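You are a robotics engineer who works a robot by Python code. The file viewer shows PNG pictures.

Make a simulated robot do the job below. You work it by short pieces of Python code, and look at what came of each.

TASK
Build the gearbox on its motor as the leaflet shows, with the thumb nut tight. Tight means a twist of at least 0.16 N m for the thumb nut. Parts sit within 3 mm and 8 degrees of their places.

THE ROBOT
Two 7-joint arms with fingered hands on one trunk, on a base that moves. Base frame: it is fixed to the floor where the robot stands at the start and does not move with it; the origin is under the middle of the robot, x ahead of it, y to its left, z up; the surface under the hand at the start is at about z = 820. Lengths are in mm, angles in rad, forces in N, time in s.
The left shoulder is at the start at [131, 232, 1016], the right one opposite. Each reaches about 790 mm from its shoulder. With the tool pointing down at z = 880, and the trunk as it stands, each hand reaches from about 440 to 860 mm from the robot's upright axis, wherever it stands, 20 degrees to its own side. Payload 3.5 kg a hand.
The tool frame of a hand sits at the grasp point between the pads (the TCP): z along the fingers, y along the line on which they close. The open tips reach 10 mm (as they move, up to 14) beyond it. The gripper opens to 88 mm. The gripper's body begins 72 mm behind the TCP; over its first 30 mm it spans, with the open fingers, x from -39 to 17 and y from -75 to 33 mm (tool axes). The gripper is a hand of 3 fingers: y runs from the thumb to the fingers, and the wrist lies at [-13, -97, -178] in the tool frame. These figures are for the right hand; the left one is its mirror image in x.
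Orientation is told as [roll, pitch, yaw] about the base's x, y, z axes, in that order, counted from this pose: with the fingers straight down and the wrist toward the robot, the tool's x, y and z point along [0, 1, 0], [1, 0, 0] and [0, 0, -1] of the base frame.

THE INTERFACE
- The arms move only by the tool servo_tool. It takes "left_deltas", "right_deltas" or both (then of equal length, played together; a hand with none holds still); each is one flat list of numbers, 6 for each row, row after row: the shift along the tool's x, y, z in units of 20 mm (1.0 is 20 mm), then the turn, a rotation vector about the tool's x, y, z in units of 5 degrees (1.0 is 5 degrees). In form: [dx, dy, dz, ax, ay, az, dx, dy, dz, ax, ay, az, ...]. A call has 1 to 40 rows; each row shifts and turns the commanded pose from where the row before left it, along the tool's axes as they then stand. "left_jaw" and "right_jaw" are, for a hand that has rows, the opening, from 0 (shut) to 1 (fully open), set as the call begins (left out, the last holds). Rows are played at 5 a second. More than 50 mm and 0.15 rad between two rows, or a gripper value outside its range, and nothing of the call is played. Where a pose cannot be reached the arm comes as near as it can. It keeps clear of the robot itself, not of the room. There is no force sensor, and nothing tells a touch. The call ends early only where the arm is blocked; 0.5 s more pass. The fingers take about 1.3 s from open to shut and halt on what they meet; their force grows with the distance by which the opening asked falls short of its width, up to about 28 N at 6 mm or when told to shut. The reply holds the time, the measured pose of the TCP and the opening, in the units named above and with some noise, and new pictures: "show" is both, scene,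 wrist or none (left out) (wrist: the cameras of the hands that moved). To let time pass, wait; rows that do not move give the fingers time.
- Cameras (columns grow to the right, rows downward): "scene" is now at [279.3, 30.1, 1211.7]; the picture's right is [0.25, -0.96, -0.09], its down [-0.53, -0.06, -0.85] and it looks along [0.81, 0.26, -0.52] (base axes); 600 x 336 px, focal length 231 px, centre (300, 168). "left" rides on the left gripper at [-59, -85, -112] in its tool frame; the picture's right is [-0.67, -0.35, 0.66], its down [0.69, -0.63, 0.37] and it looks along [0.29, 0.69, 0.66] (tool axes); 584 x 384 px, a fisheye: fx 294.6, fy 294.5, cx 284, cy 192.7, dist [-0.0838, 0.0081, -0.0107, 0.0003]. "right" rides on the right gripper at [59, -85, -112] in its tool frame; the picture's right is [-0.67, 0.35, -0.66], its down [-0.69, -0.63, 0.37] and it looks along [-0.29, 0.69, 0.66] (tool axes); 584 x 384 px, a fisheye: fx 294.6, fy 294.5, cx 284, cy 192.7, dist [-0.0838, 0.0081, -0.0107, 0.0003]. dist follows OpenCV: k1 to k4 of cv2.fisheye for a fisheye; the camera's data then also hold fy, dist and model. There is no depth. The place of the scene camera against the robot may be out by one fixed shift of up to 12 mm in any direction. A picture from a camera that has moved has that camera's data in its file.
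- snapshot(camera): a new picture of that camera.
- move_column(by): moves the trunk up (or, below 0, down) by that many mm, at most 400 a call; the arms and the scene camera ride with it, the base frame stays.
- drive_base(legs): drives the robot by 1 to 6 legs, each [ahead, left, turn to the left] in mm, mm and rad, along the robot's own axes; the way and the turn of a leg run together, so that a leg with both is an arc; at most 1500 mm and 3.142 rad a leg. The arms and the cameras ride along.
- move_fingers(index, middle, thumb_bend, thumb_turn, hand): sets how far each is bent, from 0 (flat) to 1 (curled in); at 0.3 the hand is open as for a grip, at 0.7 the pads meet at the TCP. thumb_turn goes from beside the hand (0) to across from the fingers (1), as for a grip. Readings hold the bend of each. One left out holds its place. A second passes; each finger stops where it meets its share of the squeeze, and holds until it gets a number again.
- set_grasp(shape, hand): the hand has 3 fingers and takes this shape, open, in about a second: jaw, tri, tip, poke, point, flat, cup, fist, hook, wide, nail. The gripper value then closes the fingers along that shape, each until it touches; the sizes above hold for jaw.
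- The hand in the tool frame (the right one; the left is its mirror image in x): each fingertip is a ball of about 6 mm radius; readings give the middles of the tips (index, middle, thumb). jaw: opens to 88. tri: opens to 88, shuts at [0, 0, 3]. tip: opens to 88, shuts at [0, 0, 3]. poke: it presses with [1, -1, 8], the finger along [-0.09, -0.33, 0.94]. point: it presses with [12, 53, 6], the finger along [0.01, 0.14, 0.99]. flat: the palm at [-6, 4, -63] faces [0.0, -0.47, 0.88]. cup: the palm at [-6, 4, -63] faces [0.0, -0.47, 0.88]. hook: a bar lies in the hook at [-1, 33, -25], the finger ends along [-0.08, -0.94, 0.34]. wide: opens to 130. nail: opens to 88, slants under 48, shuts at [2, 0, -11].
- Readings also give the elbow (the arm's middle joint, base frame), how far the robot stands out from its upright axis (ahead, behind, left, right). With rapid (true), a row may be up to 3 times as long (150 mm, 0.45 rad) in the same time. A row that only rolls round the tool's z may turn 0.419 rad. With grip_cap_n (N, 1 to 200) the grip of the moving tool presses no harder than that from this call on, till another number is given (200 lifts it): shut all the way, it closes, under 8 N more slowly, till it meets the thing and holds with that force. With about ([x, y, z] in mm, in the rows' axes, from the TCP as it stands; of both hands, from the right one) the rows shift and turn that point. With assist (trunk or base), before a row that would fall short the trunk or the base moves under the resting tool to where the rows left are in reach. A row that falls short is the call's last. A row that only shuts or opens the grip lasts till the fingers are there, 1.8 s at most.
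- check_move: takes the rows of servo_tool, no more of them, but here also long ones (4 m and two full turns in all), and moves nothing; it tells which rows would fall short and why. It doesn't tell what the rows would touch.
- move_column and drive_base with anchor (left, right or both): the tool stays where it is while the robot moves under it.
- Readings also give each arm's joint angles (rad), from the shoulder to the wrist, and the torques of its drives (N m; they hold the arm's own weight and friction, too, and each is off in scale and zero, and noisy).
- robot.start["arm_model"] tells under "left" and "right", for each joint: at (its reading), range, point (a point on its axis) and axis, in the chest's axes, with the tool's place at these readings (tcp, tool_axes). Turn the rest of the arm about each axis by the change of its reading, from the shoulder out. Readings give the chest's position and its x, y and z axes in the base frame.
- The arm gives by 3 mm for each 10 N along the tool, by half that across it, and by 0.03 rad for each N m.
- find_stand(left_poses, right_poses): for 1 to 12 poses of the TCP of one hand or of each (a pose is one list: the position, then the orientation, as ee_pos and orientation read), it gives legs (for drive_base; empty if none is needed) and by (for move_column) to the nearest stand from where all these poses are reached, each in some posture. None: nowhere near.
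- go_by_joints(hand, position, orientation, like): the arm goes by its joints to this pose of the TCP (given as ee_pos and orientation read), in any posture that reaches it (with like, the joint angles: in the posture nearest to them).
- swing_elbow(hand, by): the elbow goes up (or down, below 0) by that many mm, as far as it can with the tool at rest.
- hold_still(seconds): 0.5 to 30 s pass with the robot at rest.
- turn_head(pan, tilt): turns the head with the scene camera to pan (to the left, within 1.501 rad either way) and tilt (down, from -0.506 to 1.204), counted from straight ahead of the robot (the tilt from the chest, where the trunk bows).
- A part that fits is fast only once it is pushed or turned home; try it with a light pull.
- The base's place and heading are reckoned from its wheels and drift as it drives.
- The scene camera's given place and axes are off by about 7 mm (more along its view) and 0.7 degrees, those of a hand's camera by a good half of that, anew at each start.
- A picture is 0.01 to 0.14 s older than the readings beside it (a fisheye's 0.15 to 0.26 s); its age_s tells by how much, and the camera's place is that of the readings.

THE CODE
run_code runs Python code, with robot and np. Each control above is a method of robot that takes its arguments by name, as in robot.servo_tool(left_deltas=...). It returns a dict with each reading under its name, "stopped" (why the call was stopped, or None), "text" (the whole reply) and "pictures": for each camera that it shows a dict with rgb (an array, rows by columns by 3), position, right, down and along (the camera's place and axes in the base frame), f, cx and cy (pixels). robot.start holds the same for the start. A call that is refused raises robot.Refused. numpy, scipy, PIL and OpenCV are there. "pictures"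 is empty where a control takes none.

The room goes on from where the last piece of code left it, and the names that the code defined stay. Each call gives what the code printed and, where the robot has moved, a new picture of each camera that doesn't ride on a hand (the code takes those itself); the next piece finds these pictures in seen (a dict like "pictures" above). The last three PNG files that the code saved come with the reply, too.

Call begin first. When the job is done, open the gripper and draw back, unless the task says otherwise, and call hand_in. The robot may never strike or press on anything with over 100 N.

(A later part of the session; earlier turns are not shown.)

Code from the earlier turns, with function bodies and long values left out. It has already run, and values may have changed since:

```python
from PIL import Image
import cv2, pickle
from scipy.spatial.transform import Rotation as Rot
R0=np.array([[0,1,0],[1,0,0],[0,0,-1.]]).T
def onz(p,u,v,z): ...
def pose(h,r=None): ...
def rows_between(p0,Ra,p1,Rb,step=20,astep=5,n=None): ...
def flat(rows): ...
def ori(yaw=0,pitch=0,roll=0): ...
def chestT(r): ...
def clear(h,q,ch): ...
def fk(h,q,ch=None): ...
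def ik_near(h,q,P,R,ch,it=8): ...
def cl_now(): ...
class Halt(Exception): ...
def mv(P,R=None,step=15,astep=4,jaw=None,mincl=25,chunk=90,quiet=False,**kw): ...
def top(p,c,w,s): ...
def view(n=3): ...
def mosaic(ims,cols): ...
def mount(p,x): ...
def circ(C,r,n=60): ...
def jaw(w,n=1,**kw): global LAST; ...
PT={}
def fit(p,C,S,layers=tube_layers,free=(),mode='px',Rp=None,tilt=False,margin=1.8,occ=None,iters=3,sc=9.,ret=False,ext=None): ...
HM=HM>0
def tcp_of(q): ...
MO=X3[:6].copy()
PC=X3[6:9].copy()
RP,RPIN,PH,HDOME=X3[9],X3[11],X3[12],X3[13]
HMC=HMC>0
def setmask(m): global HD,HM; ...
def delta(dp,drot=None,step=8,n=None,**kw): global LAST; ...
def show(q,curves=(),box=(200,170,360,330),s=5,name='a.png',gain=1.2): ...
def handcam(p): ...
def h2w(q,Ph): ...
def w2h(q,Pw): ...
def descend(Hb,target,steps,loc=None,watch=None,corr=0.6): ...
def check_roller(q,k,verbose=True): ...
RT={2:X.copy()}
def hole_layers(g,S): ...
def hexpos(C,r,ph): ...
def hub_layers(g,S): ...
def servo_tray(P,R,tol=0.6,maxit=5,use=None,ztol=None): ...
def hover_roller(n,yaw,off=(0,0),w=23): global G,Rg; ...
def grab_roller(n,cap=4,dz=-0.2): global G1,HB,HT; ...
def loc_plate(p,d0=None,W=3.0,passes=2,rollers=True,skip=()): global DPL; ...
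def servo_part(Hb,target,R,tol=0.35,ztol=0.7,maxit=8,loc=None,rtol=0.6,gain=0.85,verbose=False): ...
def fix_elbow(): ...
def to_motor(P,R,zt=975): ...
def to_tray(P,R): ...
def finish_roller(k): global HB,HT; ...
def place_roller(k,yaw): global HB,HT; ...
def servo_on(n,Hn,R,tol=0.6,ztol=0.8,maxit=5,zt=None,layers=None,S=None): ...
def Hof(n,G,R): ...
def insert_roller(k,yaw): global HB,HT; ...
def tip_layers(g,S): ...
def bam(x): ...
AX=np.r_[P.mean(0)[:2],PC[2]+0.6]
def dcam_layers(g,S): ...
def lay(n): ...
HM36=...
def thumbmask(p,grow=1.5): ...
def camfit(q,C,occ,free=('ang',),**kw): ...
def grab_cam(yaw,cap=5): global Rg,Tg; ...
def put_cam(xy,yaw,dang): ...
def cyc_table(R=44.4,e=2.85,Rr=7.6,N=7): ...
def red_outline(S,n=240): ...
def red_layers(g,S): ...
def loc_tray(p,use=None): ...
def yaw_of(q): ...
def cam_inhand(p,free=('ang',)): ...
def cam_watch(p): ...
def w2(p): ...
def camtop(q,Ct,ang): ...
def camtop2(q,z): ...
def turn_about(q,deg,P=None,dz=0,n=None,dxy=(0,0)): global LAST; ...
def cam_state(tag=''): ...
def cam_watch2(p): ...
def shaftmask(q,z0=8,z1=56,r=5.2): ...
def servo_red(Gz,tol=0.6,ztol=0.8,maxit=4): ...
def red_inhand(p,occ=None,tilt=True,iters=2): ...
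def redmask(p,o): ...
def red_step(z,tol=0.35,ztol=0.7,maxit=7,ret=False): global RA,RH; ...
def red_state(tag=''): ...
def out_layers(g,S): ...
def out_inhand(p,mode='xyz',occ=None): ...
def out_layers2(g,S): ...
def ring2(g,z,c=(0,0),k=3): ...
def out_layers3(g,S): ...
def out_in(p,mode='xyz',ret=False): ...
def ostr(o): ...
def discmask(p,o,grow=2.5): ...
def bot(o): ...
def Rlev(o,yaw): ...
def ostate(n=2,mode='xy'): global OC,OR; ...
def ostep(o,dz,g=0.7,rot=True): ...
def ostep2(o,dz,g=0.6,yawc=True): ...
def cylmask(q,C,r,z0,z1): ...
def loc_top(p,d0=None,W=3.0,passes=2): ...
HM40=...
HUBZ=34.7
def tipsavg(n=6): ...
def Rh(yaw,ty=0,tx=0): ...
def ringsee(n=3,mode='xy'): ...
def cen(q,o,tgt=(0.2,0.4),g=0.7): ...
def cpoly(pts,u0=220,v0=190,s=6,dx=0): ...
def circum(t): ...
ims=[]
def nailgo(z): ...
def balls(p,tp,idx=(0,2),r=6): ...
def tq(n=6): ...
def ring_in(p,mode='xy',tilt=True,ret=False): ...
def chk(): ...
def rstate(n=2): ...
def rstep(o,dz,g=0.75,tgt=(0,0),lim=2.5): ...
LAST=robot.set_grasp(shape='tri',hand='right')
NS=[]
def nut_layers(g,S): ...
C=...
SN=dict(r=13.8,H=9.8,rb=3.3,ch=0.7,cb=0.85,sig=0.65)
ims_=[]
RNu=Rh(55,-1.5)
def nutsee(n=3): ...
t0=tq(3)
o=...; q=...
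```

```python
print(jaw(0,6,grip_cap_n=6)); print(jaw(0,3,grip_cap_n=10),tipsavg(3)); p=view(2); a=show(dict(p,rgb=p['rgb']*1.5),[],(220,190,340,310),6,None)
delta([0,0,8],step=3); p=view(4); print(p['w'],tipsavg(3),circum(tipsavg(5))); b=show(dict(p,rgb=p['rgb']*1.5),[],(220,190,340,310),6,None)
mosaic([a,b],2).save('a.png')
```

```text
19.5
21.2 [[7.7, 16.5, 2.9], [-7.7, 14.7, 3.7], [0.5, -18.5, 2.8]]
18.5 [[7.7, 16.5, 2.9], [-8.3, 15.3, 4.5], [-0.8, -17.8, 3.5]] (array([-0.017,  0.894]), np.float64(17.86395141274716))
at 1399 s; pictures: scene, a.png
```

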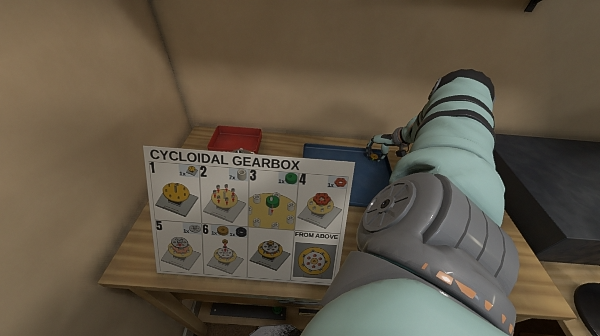

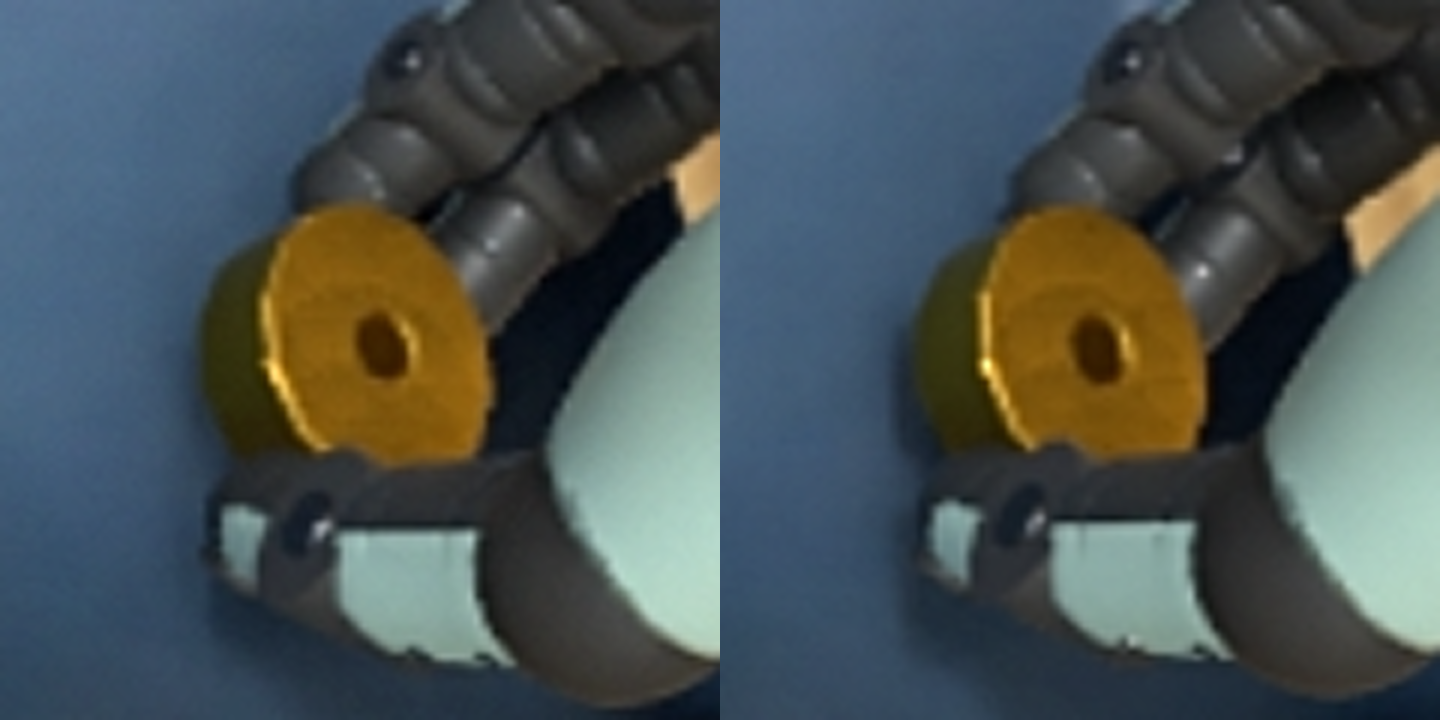

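```python
HMU=cpoly([(910,500),(935,450),(1025,440),(1045,430),(1075,435),(1092,452),(1260,435),(1275,380),(1440,170),(1440,720),(1100,700),(905,570)],dx=720)
HMUF=HMU|cpoly([(1000,190),(1040,120),(1150,0),(1440,0),(1440,170),(1225,350),(1205,345),(1185,285),(1150,232),(1105,200),(1060,193),(1010,215)],dx=720)
NC=np.array([-0.3,0.6,2.5]); NR=np.eye(3)
def nut_in(p,mode='xyz',tilt=True,ret=False):
    o=fit(handcam(p),NC,SN,nut_layers,mode=mode,occ=HMUF,Rp=NR,tilt=tilt,iters=3,ret=ret); o['s']='C %s tilt %s rms %.1f w %.1f'%(np.round(o['C'],2),np.round(np.degrees(Rot.from_matrix(o['R']).as_rotvec())[:2],1),o['rms'],p['w']); return o
pics=[]; P0=pose('right',LAST)[0].copy()
for k in range(4):
    p=view(3); o=nut_in(p); print(o['s'],'|',nut_in(p,'xy')['s']); pics.append(show(dict(handcam(p),rgb=p['rgb']*1.5),[o['C']+circ([0,0,0],13.1,30)@o['R'].T],(245,210,315,280),6,None))
    if k<3: mv(P0+[-35,15,6],ori(70),quiet=True); mv(P0+[-15,5,0],ori(58),quiet=True)
mosaic(pics,4).save('a.png')
```

```text
C [0.49 0.48 2.23] tilt [1.2 1.2] rms 4.3 w 18.5 | C [0.28 0.62 2.5 ] tilt [1.3 1.3] rms 4.3 w 18.5
C [-0.78  1.23  3.77] tilt [-1.6  1.8] rms 5.0 w 19.6 | C [0.23 0.57 2.5 ] tilt [-2.   1.2] rms 5.0 w 19.6
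C [-0.83  1.25  3.84] tilt [-1.7  1.9] rms 4.8 w 19.6 | C [0.23 0.57 2.5 ] tilt [-2.1  1.3] rms 4.8 w 19.6
C [-0.53  1.22  3.39] tilt [-1.7  1.5] rms 4.6 w 19.4 | C [0.18 0.76 2.5 ] tilt [-2.   1.1] rms 4.6 w 19.4
at 1408 s; pictures: scene, a.png
```

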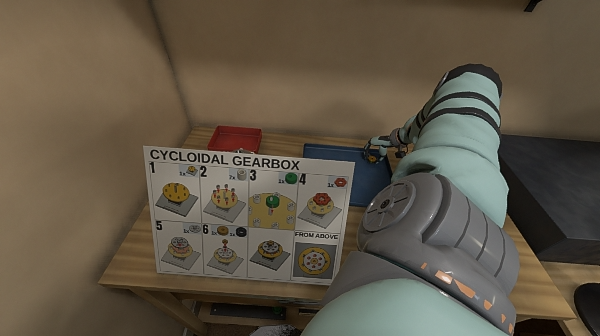

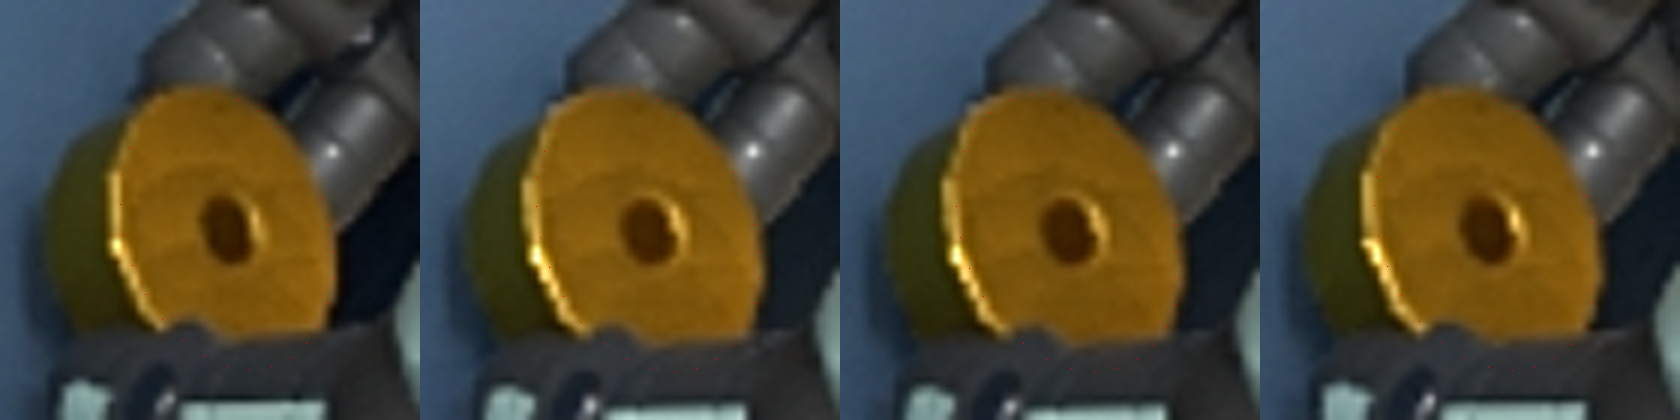

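```python
NC=np.array([-0.1,0.8,2.8]); NR=o['R']
def chk(m=16):
    if LAST['right_gripper_width']<m: raise Halt('grip lost')
mv([800,10,865],ori(68),quiet=True); chk(); mv([750,100,875],ori(88),quiet=True); chk(); mv([715,190,905],ori(106),quiet=True); chk(); mv([690,280,975],ori(112),quiet=True); chk(); fix_elbow(); mv(AX+[0,0,84],ori(115)); chk()
p=view(3); print(nut_in(p)['s'])
print([np.round(j['range'],2).tolist() for j in robot.start['arm_model']['right']['joints']] if 'joints' in robot.start['arm_model']['right'] else robot.start['arm_model']['right'].keys())
ch=chestT(LAST); q_=np.array(LAST['right_joint angles']); pc,Rc=pose('right',LAST); off=fk('right',q_,ch)[0]-pc
for seq in (range(115,215,10),range(115,70,-5)):
    qq=q_.copy()
    for yw in seq:
        qq,e=ik_near('right',qq,AX+[0,0,58]+off,ori(yw),ch); c=clear('right',qq,ch); print(yw,np.round(qq,2),np.round(e,2),min((int(v),k) for k,v in c.items()))
```

```text
at [625.3 387.4 977.6] err [ 0.3  0.7 -0.7] [ 0.34  0.09 -0.12] q [ 1.43  1.5  -1.69  1.52 -0.96  0.78  1.98] cl (86, 'cam') s 284.0
C [-0.26  1.42  3.89] tilt [-0.6  2.5] rms 5.3 w 19.6
dict_keys(['at', 'range', 'point', 'axis', 'slides', 'tcp', 'tool_axes'])
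115 [ 1.37  1.46 -1.69  1.49 -0.93  0.74  1.94] 0.0 (85, 'cam')
125 [ 1.34  1.42 -1.64  1.4  -0.9   0.92  1.67] 0.13 (97, 'upper')
135 [ 1.33  1.37 -1.62  1.29 -0.91  1.1   1.43] 0.06 (90, 'upper')
145 [ 1.34  1.31 -1.62  1.19 -0.94  1.28  1.2 ] 0.03 (85, 'upper')
155 [ 1.36  1.24 -1.63  1.08 -1.    1.46  0.98] 0.02 (81, 'upper')
165 [ 1.38  1.17 -1.66  0.96 -1.07  1.64  0.75] 0.02 (77, 'upper')
175 [ 1.4   1.09 -1.7   0.85 -1.14  1.81  0.52] 0.02 (74, 'upper')
185 [ 1.43  1.02 -1.76  0.74 -1.23  1.97  0.28] 0.02 (71, 'upper')
195 [ 1.45  0.94 -1.83  0.64 -1.32  2.12  0.02] 0.01 (67, 'upper')
205 [ 1.47  0.87 -1.91  0.55 -1.41  2.25 -0.23] 0.01 (64, 'upper')
115 [ 1.37  1.46 -1.69  1.49 -0.93  0.74  1.94] 0.0 (85, 'cam')
110 [ 1.4   1.48 -1.73  1.54 -0.97  0.66  2.1 ] 0.01 (75, 'cam')
105 [ 1.44  1.49 -1.78  1.58 -1.02  0.58  2.27] 0.02 (66, 'cam')
100 [ 1.49  1.5  -1.85  1.62 -1.1   0.5   2.46] 0.03 (58, 'cam')
95 [ 1.56  1.5  -1.94  1.66 -1.21  0.43  2.69] 0.04 (50, 'cam')
90 [ 1.64  1.5  -2.05  1.7  -1.35  0.37  2.96] 0.06 (43, 'cam')
85 [ 1.79  1.46 -2.25  1.72 -1.48  0.28  3.  ] 52.92 (43, 'cam')
80 [ 1.49  1.52 -1.82  1.76 -1.87  0.5   3.  ] 101.81 (45, 'cam')
75 [ 0.93  1.49 -1.09  1.78 -2.13  0.81  3.  ] 102.02 (37, 'cam')
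at 1420 s; pictures: scene
```

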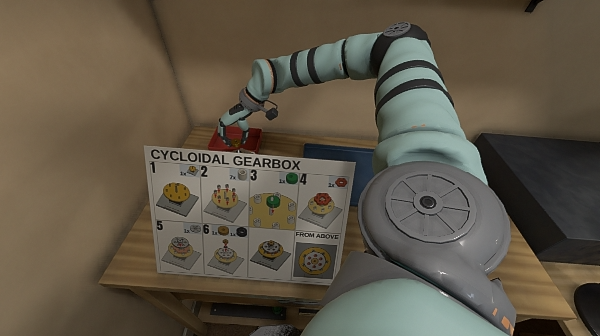

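```python
print(np.round(robot.start['arm_model']['right']['range'],2))
for yw in (160,180,195,205):
    rows=rows_between(pc,Rc,AX+[0,0,80],ori(yw),15,4); print(yw,len(rows),robot.check_move(right_deltas=flat(rows))['text'][:300])
qq=q_.copy()
for yw in range(115,205,10):
    qq,e=ik_near('right',qq,AX+[0,0,58]+off,ori(yw),ch); r_=fk('right',qq,ch); print(yw,[np.round(x,0).tolist() for x in r_[2:]][:1])
```

```text
[[-1.15  2.97]
 [-0.4   2.57]
 [-2.57  2.57]
 [ 0.03  2.51]
 [-2.86  2.86]
 [-2.86  2.86]
 [-3.    3.  ]]
160 12 every row is in reach
right fingertips at the last pose, as now bent (base frame): [[608.0, 382.0, 970.0], [614.0, 397.0, 971.0], [643.0, 378.0, 972.0]]
180 17 every row is in reach
right fingertips at the last pose, as now bent (base frame): [[610.0, 376.0, 970.0], [611.0, 392.0, 971.0], [644.0, 384.0, 972.0]]
195 21 every row is in reach
right fingertips at the last pose, as now bent (base frame): [[612.0, 373.0, 969.0], [609.0, 388.0, 970.0], [643.0, 389.0, 971.0]]
205 23 every row is in reach
right fingertips at the last pose, as now bent (base frame): [[615.0, 370.0, 969.0], [609.0, 385.0, 970.0], [642.0, 392.0, 971.0]]
115 [[[242.0, 28.0, 1206.0], [308.0, 21.0, 1220.0], [397.0, 22.0, 1235.0], [607.0, 49.0, 1256.0], [649.0, 128.0, 1221.0], [677.0, 300.0, 1134.0], [663.0, 330.0, 1090.0]]]
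125 [[[242.0, 28.0, 1206.0], [308.0, 21.0, 1219.0], [397.0, 25.0, 1231.0], [607.0, 60.0, 1247.0], [653.0, 138.0, 1215.0], [690.0, 310.0, 1134.0], [672.0, 337.0, 1090.0]]]
135 [[[242.0, 28.0, 1206.0], [308.0, 21.0, 1219.0], [397.0, 29.0, 1229.0], [605.0, 74.0, 1240.0], [655.0, 150.0, 1211.0], [702.0, 322.0, 1134.0], [679.0, 346.0, 1090.0]]]
145 [[[242.0, 28.0, 1206.0], [308.0, 21.0, 1219.0], [397.0, 34.0, 1227.0], [602.0, 91.0, 1234.0], [656.0, 166.0, 1207.0], [711.0, 337.0, 1134.0], [684.0, 356.0, 1090.0]]]
155 [[[242.0, 28.0, 1206.0], [308.0, 21.0, 1219.0], [396.0, 40.0, 1226.0], [597.0, 110.0, 1229.0], [654.0, 183.0, 1204.0], [718.0, 353.0, 1134.0], [688.0, 367.0, 1090.0]]]
165 [[[242.0, 28.0, 1206.0], [308.0, 21.0, 1220.0], [394.0, 47.0, 1225.0], [590.0, 130.0, 1224.0], [650.0, 201.0, 1201.0], [721.0, 369.0, 1134.0], [689.0, 378.0, 1090.0]]]
175 [[[242.0, 28.0, 1206.0], [308.0, 22.0, 1220.0], [392.0, 53.0, 1224.0], [581.0, 151.0, 1220.0], [644.0, 221.0, 1199.0], [722.0, 386.0, 1134.0], [689.0, 389.0, 1090.0]]]
185 [[[242.0, 28.0, 1206.0], [308.0, 22.0, 1221.0], [389.0, 60.0, 1224.0], [570.0, 172.0, 1216.0], [635.0, 240.0, 1198.0], [720.0, 403.0, 1134.0], [687.0, 400.0, 1090.0]]]
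195 [[[242.0, 28.0, 1206.0], [308.0, 22.0, 1221.0], [386.0, 67.0, 1223.0], [558.0, 192.0, 1212.0], [624.0, 259.0, 1196.0], [715.0, 419.0, 1134.0], [683.0, 411.0, 1090.0]]]
at 1420 s; pictures: scene
```

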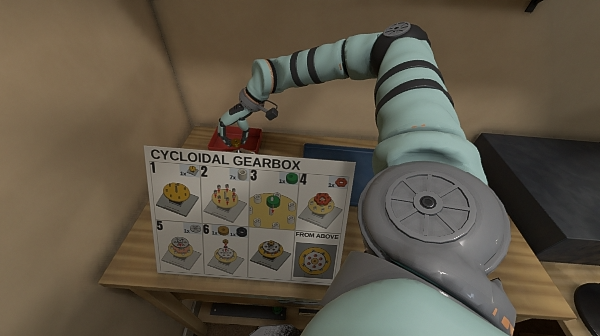

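```python
p=view(3); q=mount(p,MO); qa=mount(ims[1],MO); qb=mount(ims[2],MO)
print('wall foot',[np.round(onz(k,u/2,v/2,820)) for k,u,v in ((qa,668,640),(qa,628,755),(qb,712,580),(qb,660,755))])
print('left wall foot',[np.round(onz(k,u/2,v/2,820)) for k,u,v in ((qa,430,50),(qa,680,340))])
im=top(NS[0],[850,30,820],260,3); im2=top(qb,[780,280,820],260,3); mosaic([im*1.3,im2*1.3],2).save('a.png')
Image.fromarray(np.clip(p['rgb']*1.2,0,255).astype(np.uint8)).resize((1168,768),Image.BICUBIC).save('b.png')
```

```text
wall foot [array([880., 433., 820.]), array([911., 340., 820.]), array([897., 372., 820.]), array([933., 235., 820.])]
left wall foot [array([345., 579., 820.]), array([712., 661., 820.])]
at 1421 s; pictures: scene, a.png, b.png
```

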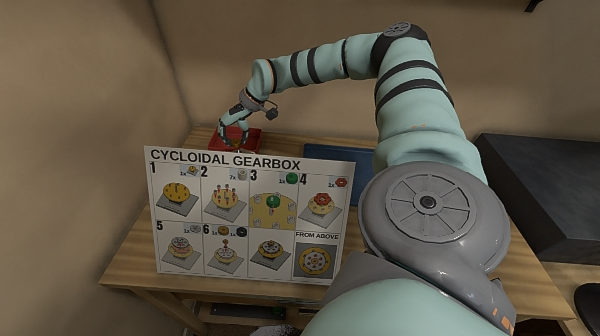

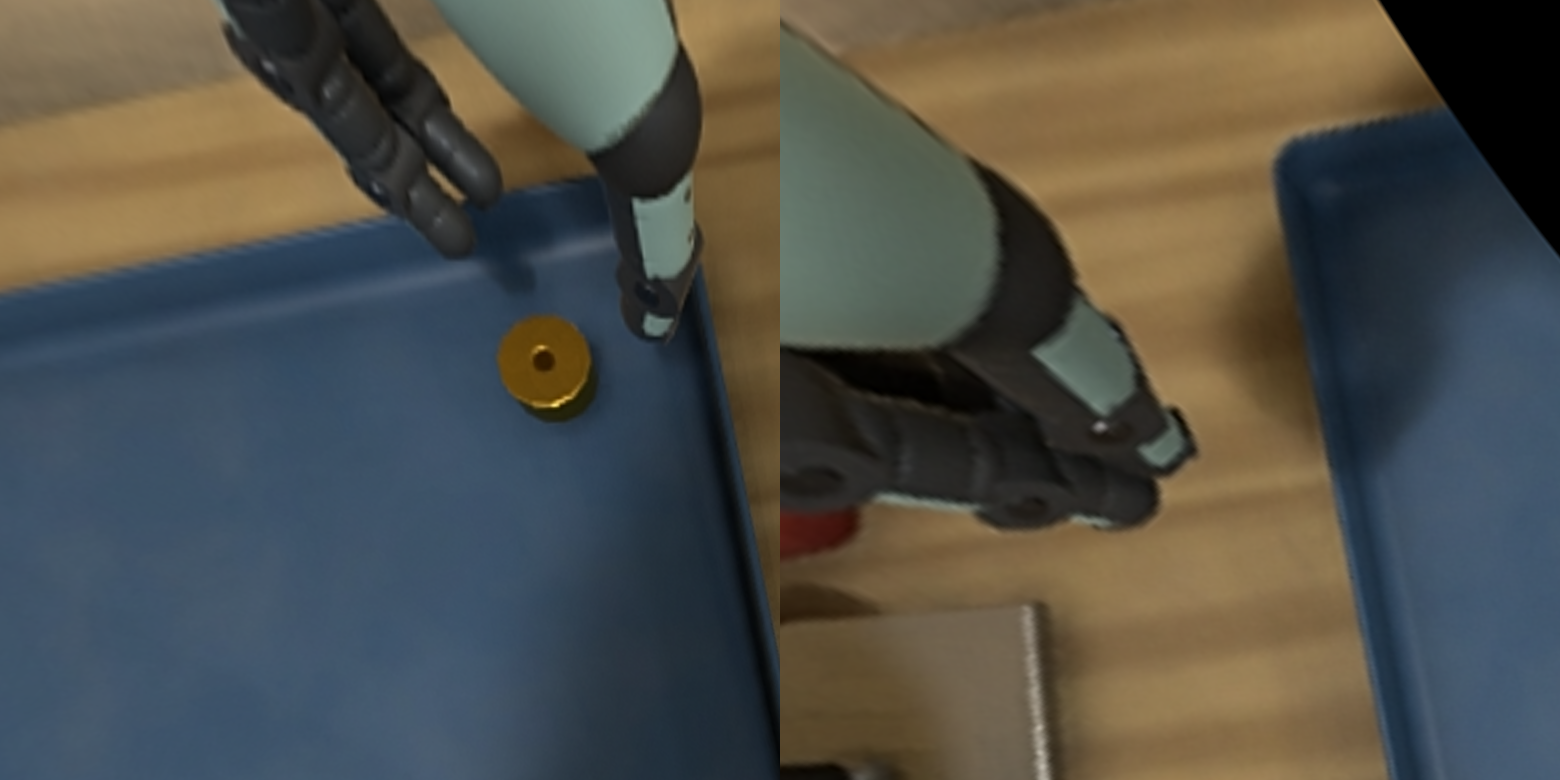

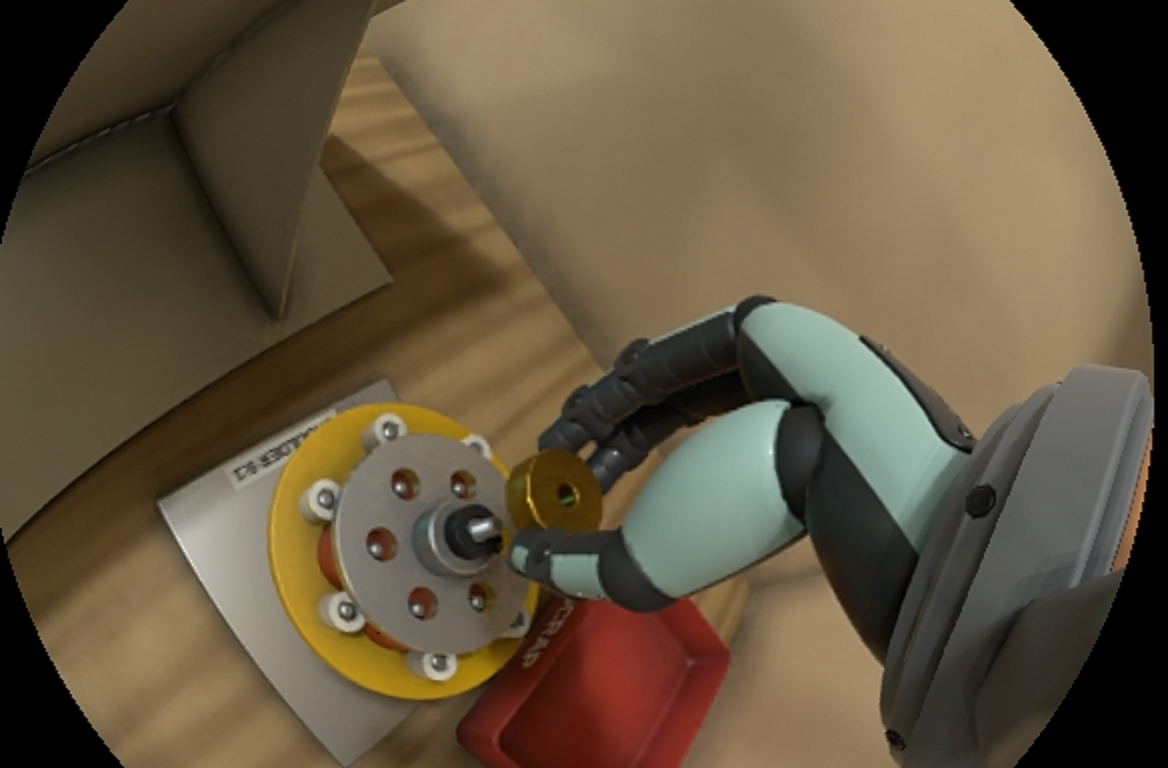

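```python
mv(AX+[0,0,82],ori(150)); mv(AX+[0,0,80],ori(185)); chk()
p=view(4); o=nut_in(p); print(o['s'],'|',nut_in(p,'xy')['s'],circum(tipsavg(4)))
HMNUT=HMUF|HMC|cylmask(handcam(p),NC,15.5,-11,1); setmask(HMNUT); q=loc_top(p); print(q['nrim'],q['nob'],q['err'],q['perr'],np.round(q['d'],2))
show(dict(q,rgb=q['rgb']*1.1),[circ(AX+[0,0,54],3,16),circ(AX+[0,0,HUBZ],13,40),circ(PC,RP,120),np.array([RT[k] for k in range(7)])],(120,180,330,370),5)
```

```text
at [626.1 386.1 977. ] err [ 1.1 -0.6  0.7] [-0.04 -0.31  0.34] q [ 1.4   1.31 -1.62  1.17 -0.99  1.4   1.12] cl (93, 'upper') s 284.0
at [624.6 385.3 977.4] err [-0.4 -1.4  3.1] [-0.31 -0.37 -0.1 ] q [ 1.48  1.07 -1.75  0.81 -1.25  1.98  0.32] cl (85, 'upper') s 284.0
C [1.17 0.18 1.08] tilt [-2.3  1.7] rms 9.9 w 18.7 | C [-0.11  0.96  2.8 ] tilt [-2.5  2.1] rms 10.4 w 18.7 (array([-0.764,  0.79 ]), np.float64(17.540077009851093))
23 1 0.05505479778459376 0.5094988975807837 [ 1.18 -0.42 -0.67 -0.02 -0.02  0.1 ]
at 1430 s; pictures: scene, a.png
```

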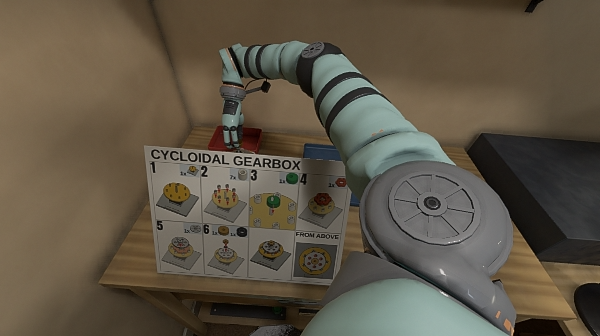

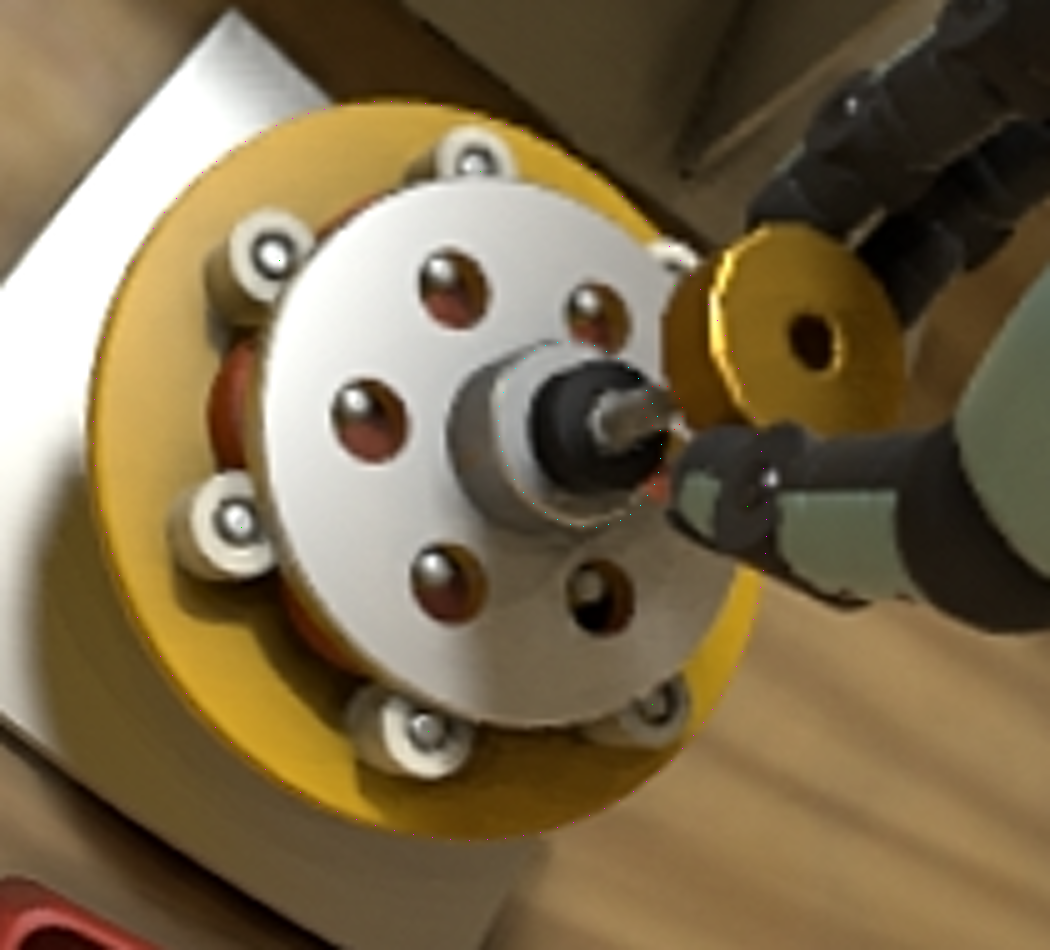

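```python
def nstate(n=2,tilt=True):
    p=view(n); o=nut_in(p,'xy',tilt); q=loc_top(p); Rw=tcp_of(q)[1]@R0.T@o['R']
    o['b']=h2w(q,o['C']+o['R']@[0,0,-12.3])-AX; o['t']=h2w(q,o['C'])-AX; o['lean']=np.degrees(Rw[:2,2]); o['T']=tcp_of(q)[0]-AX
    print(o['s'],'| bot',np.round(o['b'],2),'lean',np.round(o['lean'],1),'yaw %.1f'%(yaw_of(q)%360),q['nrim'],q['nob'],'tq',np.round(LAST['right_joint torques'],1)[[0,1,3,4,5,6]]); return p,o,q
def nstep(o,dz,g=0.75,tgt=(-0.1,-0.1),lim=2.5,rot=False):
    e=np.clip(np.array(tgt)-o['b'][:2],-lim,lim)*g
    r=np.array([o['lean'][1],-o['lean'][0],0])*0.8 if rot else np.zeros(3)
    e=e-np.cross(np.radians(r),[0,0,-10.])[:2]; delta([e[0],e[1],-dz],r,step=2)
p,o,q=nstate(); nstep(o,o['b'][2]-62,1.0,lim=5,rot=True); p,o,q=nstate(); nstep(o,o['b'][2]-58.5,rot=True); p,o,q=nstate(); nstep(o,o['b'][2]-57); p,o,q=nstate(4)
show(dict(q,rgb=q['rgb']*1.1),[circ(AX+[0,0,54],3,16),circ(AX+[0,0,HUBZ],13,40),circ(PC,RP,120),circ(AX+[0,0,41.7],8.8,30)],(120,160,345,375),4.5)
```

```text
C [0.08 1.45 2.8 ] tilt [-1.7  2.2] rms 9.6 w 19.1 | bot [-0.04 -1.9  72.78] lean [-2.4 -1.6] yaw 185.0 23 1 tq [15.1  5.8 -1.3  0.2  0.4 -0.1]
C [-0.23  1.03  2.8 ] tilt [-0.2  3. ] rms 10.1 w 20.1 | bot [ 0.67  1.12 60.52] lean [-1.2  1. ] yaw 185.0 20 1 tq [15.8  6.4 -1.9  0.2  0.4 -0. ]
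C [0.14 0.72 2.8 ] tilt [-0.1  1.7] rms 10.2 w 20.5 | bot [-0.43 -0.17 58.69] lean [1.  0.4] yaw 185.5 31 1 tq [15.6  6.6 -1.9  0.2  0.4 -0. ]
C [0.18 0.69 2.8 ] tilt [-0.4  1.6] rms 10.6 w 20.5 | bot [ 0.09 -0.34 57.71] lean [1.2 0.2] yaw 185.6 34 1 tq [15.6  6.8 -1.9  0.3  0.5 -0. ]
at 1435 s; pictures: scene, a.png
```

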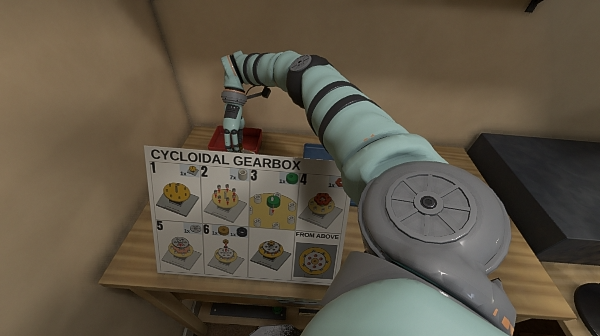

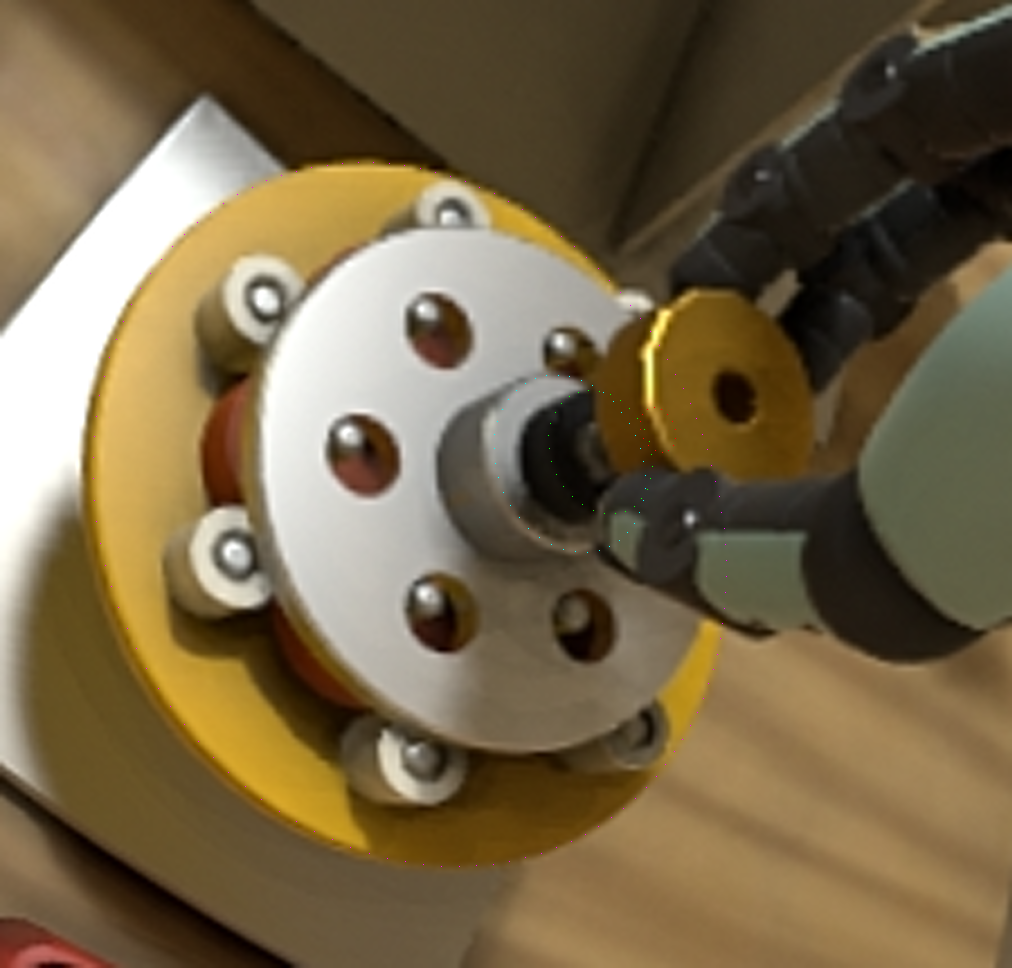

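```python
t0=tq(5); print(t0)
for dz in (1.5,1.2,1,1,1,1,1,1):
    nstep(o,dz,0.5,lim=1); p,o,q=nstate(); t=tq(3); print('      dtq',np.round(t-t0,2),'T',np.round(o['T'],2))
    if t[1]-t0[1]<-1.0 or np.abs(o['lean']).max()>4: print('contact'); break
show(dict(q,rgb=q['rgb']*1.2),[circ(AX+[0,0,54],3,16),circ(AX+[0,0,HUBZ],13,40)],(210,200,330,310),8)
```

```text
[15.48  6.54  3.42 -1.72  0.25  0.42 -0.02]
C [0.2  0.66 2.8 ] tilt [-0.4  1.5] rms 9.9 w 19.1 | bot [-0.67  0.17 55.72] lean [1.3 0.2] yaw 185.5 30 1 tq [16.   6.8 -1.4  0.3  0.4 -0. ]
      dtq [-0.15 -0.46  0.    0.1   0.07 -0.03 -0.02] T [-0.39  0.84 65.2 ]
C [-0.81  0.85  2.8 ] tilt [0.1 3.9] rms 10.6 w 18.7 | bot [ 1.53 -0.56 54.98] lean [-1.2  0.4] yaw 185.5 35 1 tq [15.7  6.7 -2.1  0.2  0.4  0. ]
      dtq [ 0.01  0.09  0.06 -0.09  0.03  0.01 -0.01] T [ 0.25  0.27 64.52]
C [-0.75  0.9   2.8 ] tilt [1.7 4. ] rms 10.8 w 18.7 | bot [ 1.78 -0.41 54.05] lean [-1.5  2. ] yaw 185.6 30 1 tq [15.7  6.2 -1.9  0.3  0.4 -0.1]
      dtq [ 0.28 -0.01 -0.11 -0.11  0.03 -0.09 -0.04] T [ 0.49  0.81 63.57]
C [-0.42  0.9   2.8 ] tilt [1.2 2.3] rms 10.5 w 18.7 | bot [ 0.31 -0.7  52.54] lean [0.3 1.6] yaw 185.5 31 3 tq [15.7  5.4 -1.4  0.5  0.6 -0.1]
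      dtq [ 0.33 -0.86  0.33  0.49  0.33  0.2  -0.02] T [-0.26  0.47 62.05]
C [-0.52  1.05  2.8 ] tilt [1.2 2.6] rms 11.3 w 18.7 | bot [ 0.56 -0.83 51.4 ] lean [0.1 1.6] yaw 185.6 30 1 tq [15.8  5.3 -1.2  0.7  0.7 -0. ]
      dtq [ 0.27 -1.12  0.67  0.58  0.45  0.28 -0.02] T [-0.18  0.48 60.91]
contact
at 1450 s; pictures: scene, a.png
```

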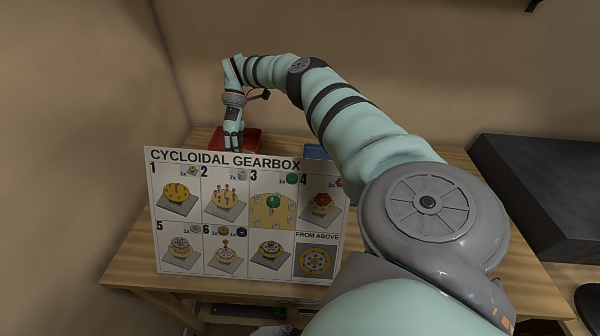

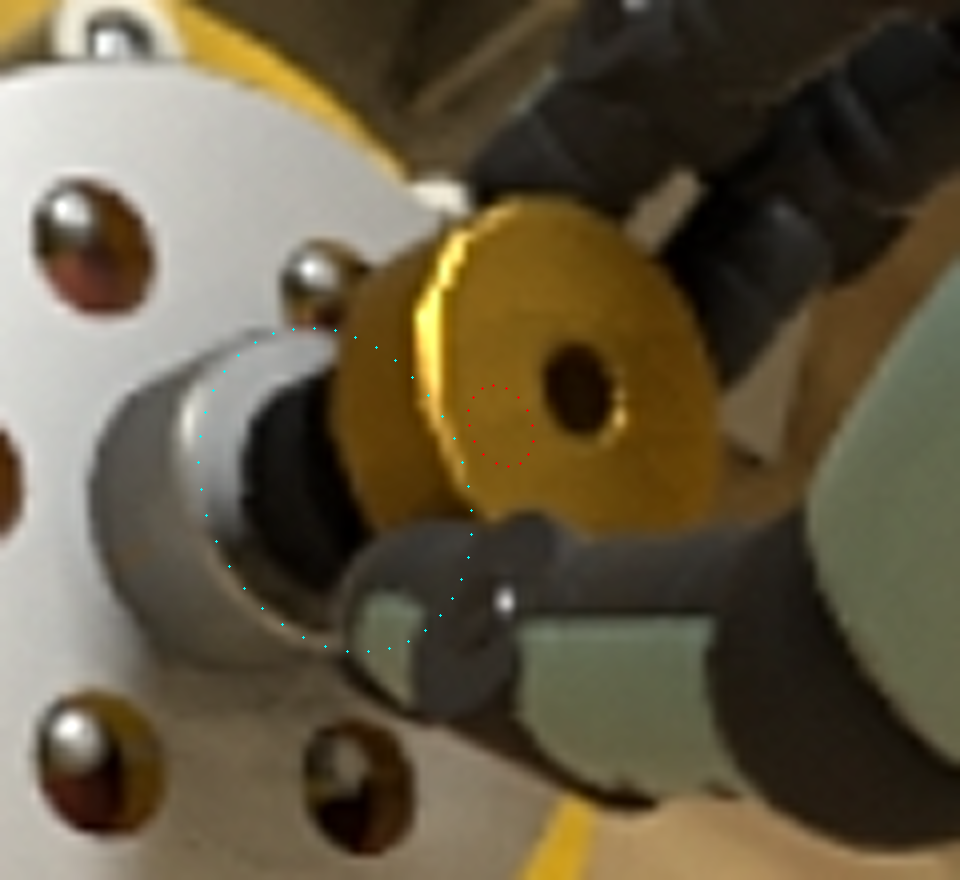

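```python
def jac(q=None):
    q=np.array(LAST['right_joint angles']) if q is None else q; ch=chestT(LAST); p0,R_=fk('right',q,ch)[:2]; J=np.zeros((6,7))
    for i in range(7):
        d=q.copy(); d[i]+=1e-4; p1,R1=fk('right',d,ch)[:2]; J[:3,i]=(p1-p0)/1e-4/1000; J[3:,i]=Rot.from_matrix(R1@R_.T).as_rotvec()/1e-4
    return J
SGT=np.array([.35,.35,.25,.25,.06,.06,.04])
def force(dt,nw=3):
    J=jac(); A=-J.T[:,[0,1,2,5][:nw]]/SGT[:,None]; f=np.linalg.lstsq(A,dt/SGT,rcond=None)[0]; return np.round(f,2),np.round(np.sqrt(np.diag(np.linalg.inv(A.T@A))),2),np.round(dt/SGT-A@f,1)
t=tq(8); print(np.round(t-t0,2),force(t-t0)); print(np.round(jac(),2))
```

```text
[ 0.58 -1.1   0.49  0.48  0.4   0.17 -0.03] (array([ 1.69, -1.32, -0.05]), array([0.34, 0.39, 0.51]), array([ 0.3, -0.2, -0.2,  0.1, -0.1,  0. , -0.1]))
[[-0.01  0.42 -0.12 -0.29 -0.15 -0.15 -0.01]
 [ 0.33 -0.25  0.24 -0.02  0.11 -0.06 -0.03]
 [ 0.45  0.16  0.18 -0.08  0.07  0.1   0.01]
 [ 0.88  0.18  0.89 -0.25  0.47 -0.53 -0.64]
 [-0.36 -0.32  0.45  0.47  0.82  0.8  -0.06]
 [ 0.29 -0.93  0.02  0.85 -0.32 -0.28 -0.77]]
at 1454 s; pictures: scene
```

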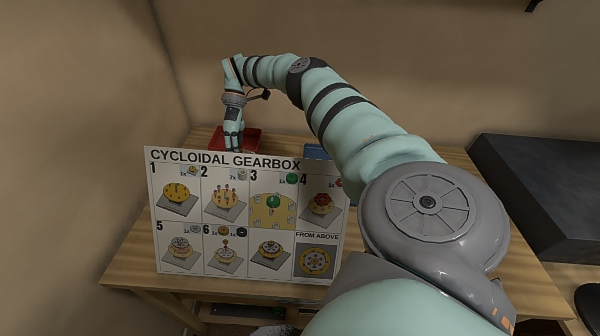

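```python
f=force(t-t0)[0]
for dz in (1,1,1,1,1,1):
    e=np.clip(f[:2]*0.15,-0.5,0.5); delta([e[0],e[1],-dz],step=1.5); p,o,q=nstate(); t=tq(4); f=force(t-t0)[0]; print('      F',f,'T',np.round(o['T'],2))
    if f[2]>2.0 or np.abs(o['lean']).max()>4: print('contact'); break
show(dict(q,rgb=q['rgb']*1.2),[circ(AX+[0,0,54],3,16),circ(AX+[0,0,HUBZ],13,40)],(210,200,330,310),8)
```

```text
C [-0.75  1.87  2.8 ] tilt [0.5 2.9] rms 10.8 w 18.7 | bot [ 0.89 -1.32 50.07] lean [-0.3  0.8] yaw 185.6 29 1 tq [16.2  5.5 -1.   0.8  0.7  0. ]
      F [ 2.25 -1.01 -0.9 ] T [-0.24  0.61 59.6 ]
C [-0.24  1.35  2.8 ] tilt [-0.5  3.6] rms 10.3 w 18.8 | bot [ 0.86 -0.83 49.78] lean [-0.8 -0.2] yaw 185.5 35 1 tq [14.7  6.3 -1.6  0.2  0.4 -0. ]
      F [0.13 0.32 1.43] T [ 0.18  0.43 59.28]
C [-0.08  1.    2.8 ] tilt [0.4 4.7] rms 9.9 w 18.8 | bot [ 0.96 -0.82 49.29] lean [-2.1  0.6] yaw 185.4 29 1 tq [14.   4.3 -0.8  0.4  0.3 -0.1]
      F [ 2.49 -1.1   4.16] T [ 0.22  0.27 58.78]
contact
at 1463 s; pictures: scene, a.png
```

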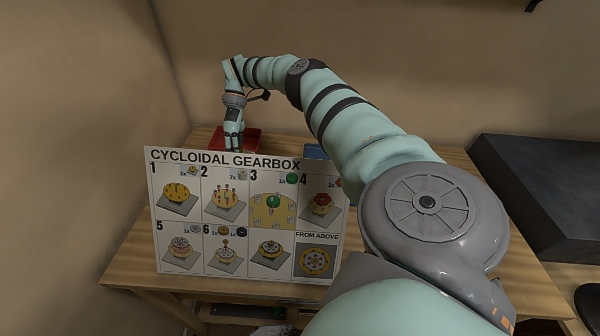

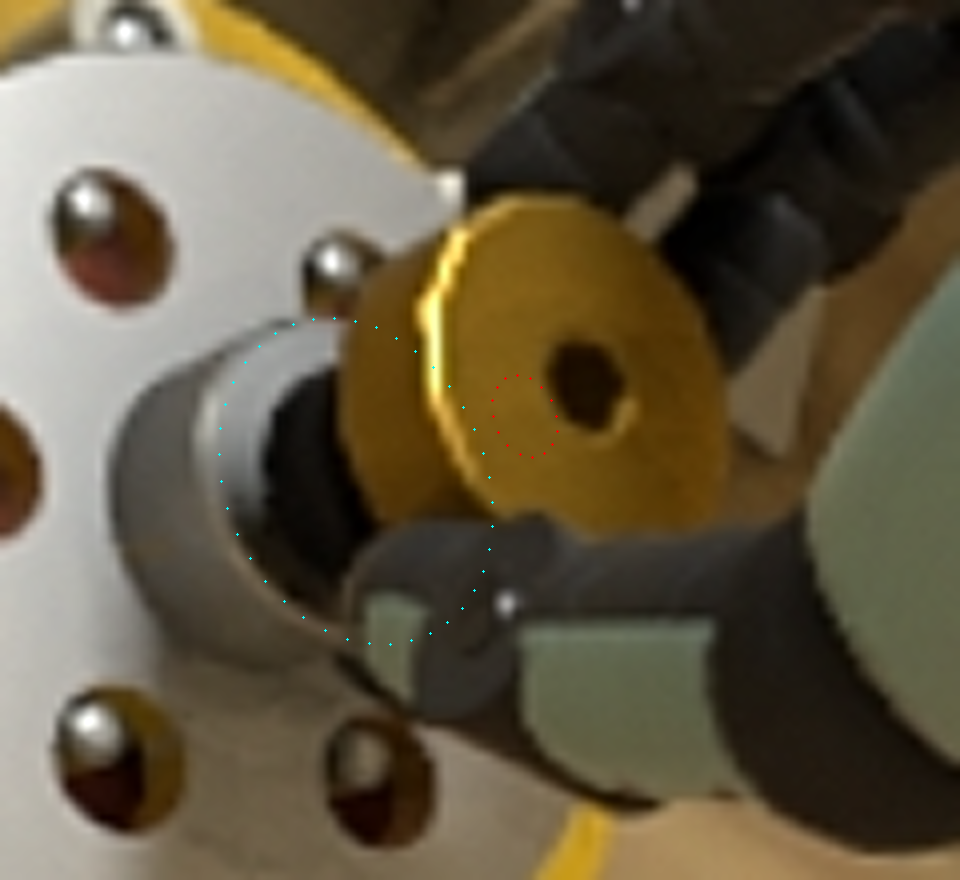

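```python
def Rz(a): return Rot.from_euler('z',a,degrees=True).as_matrix()
TH0=np.array([-0.2,-0.4,0])
def twist(deg,dp=(0,0,0),n=None,**kw):
    global LAST
    p0,Ra_=pose('right',LAST); n=n or int(max(1,np.ceil(abs(deg)/5)))
    rows=rows_between(p0,Ra_,p0+np.array(dp,float),Rz(deg)@Ra_,50,50,n)
    LAST=robot.servo_tool(right_deltas=flat(rows),**kw)
    if LAST['stopped']: raise Halt(LAST['stopped'])
pics=[]
for k in range(4):
    e=(Rz(yaw_of(q))@TH0-o['T'])[:2]*0.6
    twist(-20,[e[0],e[1],-0.1]); p,o,q=nstate(); print('     T',np.round(o['T'],2),cl_now(),np.round(LAST['right_joint angles'],2))
    pics.append(show(dict(q,rgb=q['rgb']*1.2),[circ(AX+[0,0,HUBZ],13,40)],(200,200,330,310),6,None))
    if np.abs(o['lean']).max()>6 or p['w']<16: print('odd'); break
mosaic(pics,2).save('a.png')
```

```text
C [-0.34  0.49  2.8 ] tilt [-0.5  3.3] rms 8.5 w 18.9 | bot [ 0.08 -0.29 49.05] lean [-0.2 -0.1] yaw 165.3 48 4 tq [13.1  4.8  0.1  0.7  0.5 -0. ]
     T [-0.32  0.27 58.57] (71, 'upper') [ 1.35  1.15 -1.62  0.91 -1.06  1.7   0.7 ]
C [-0.43  0.52  2.8 ] tilt [-0.2  3.8] rms 9.0 w 18.9 | bot [ 0.24 -0.47 49.03] lean [-0.8  0.8] yaw 144.9 46 3 tq [11.7  5.4  0.3  0.5  0.5  0. ]
     T [-0.1   0.43 58.54] (78, 'upper') [ 1.29  1.3  -1.55  1.16 -0.93  1.32  1.16]
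C [ 0.16 -0.26  2.8 ] tilt [0.3 2.9] rms 9.0 w 18.9 | bot [-0.14 -0.05 48.45] lean [0.8 0.3] yaw 124.9 42 3 tq [9.8 5.8 0.7 0.3 0.7 0.1]
     T [-0.21 -0.16 57.95] (93, 'upper') [ 1.3   1.43 -1.6   1.4  -0.83  0.91  1.61]
C [-0.16 -0.23  2.8 ] tilt [0.1 3.1] rms 6.1 w 18.9 | bot [ 0.08 -0.41 48.84] lean [0.4 0.3] yaw 104.9 53 4 tq [10.8  5.1  1.1  0.4  0.2  0.1]
     T [-0.15 -0.12 58.35] (66, 'cam') [ 1.39  1.51 -1.74  1.6  -0.94  0.54  2.2 ]
at 1469 s; pictures: scene, a.png
```

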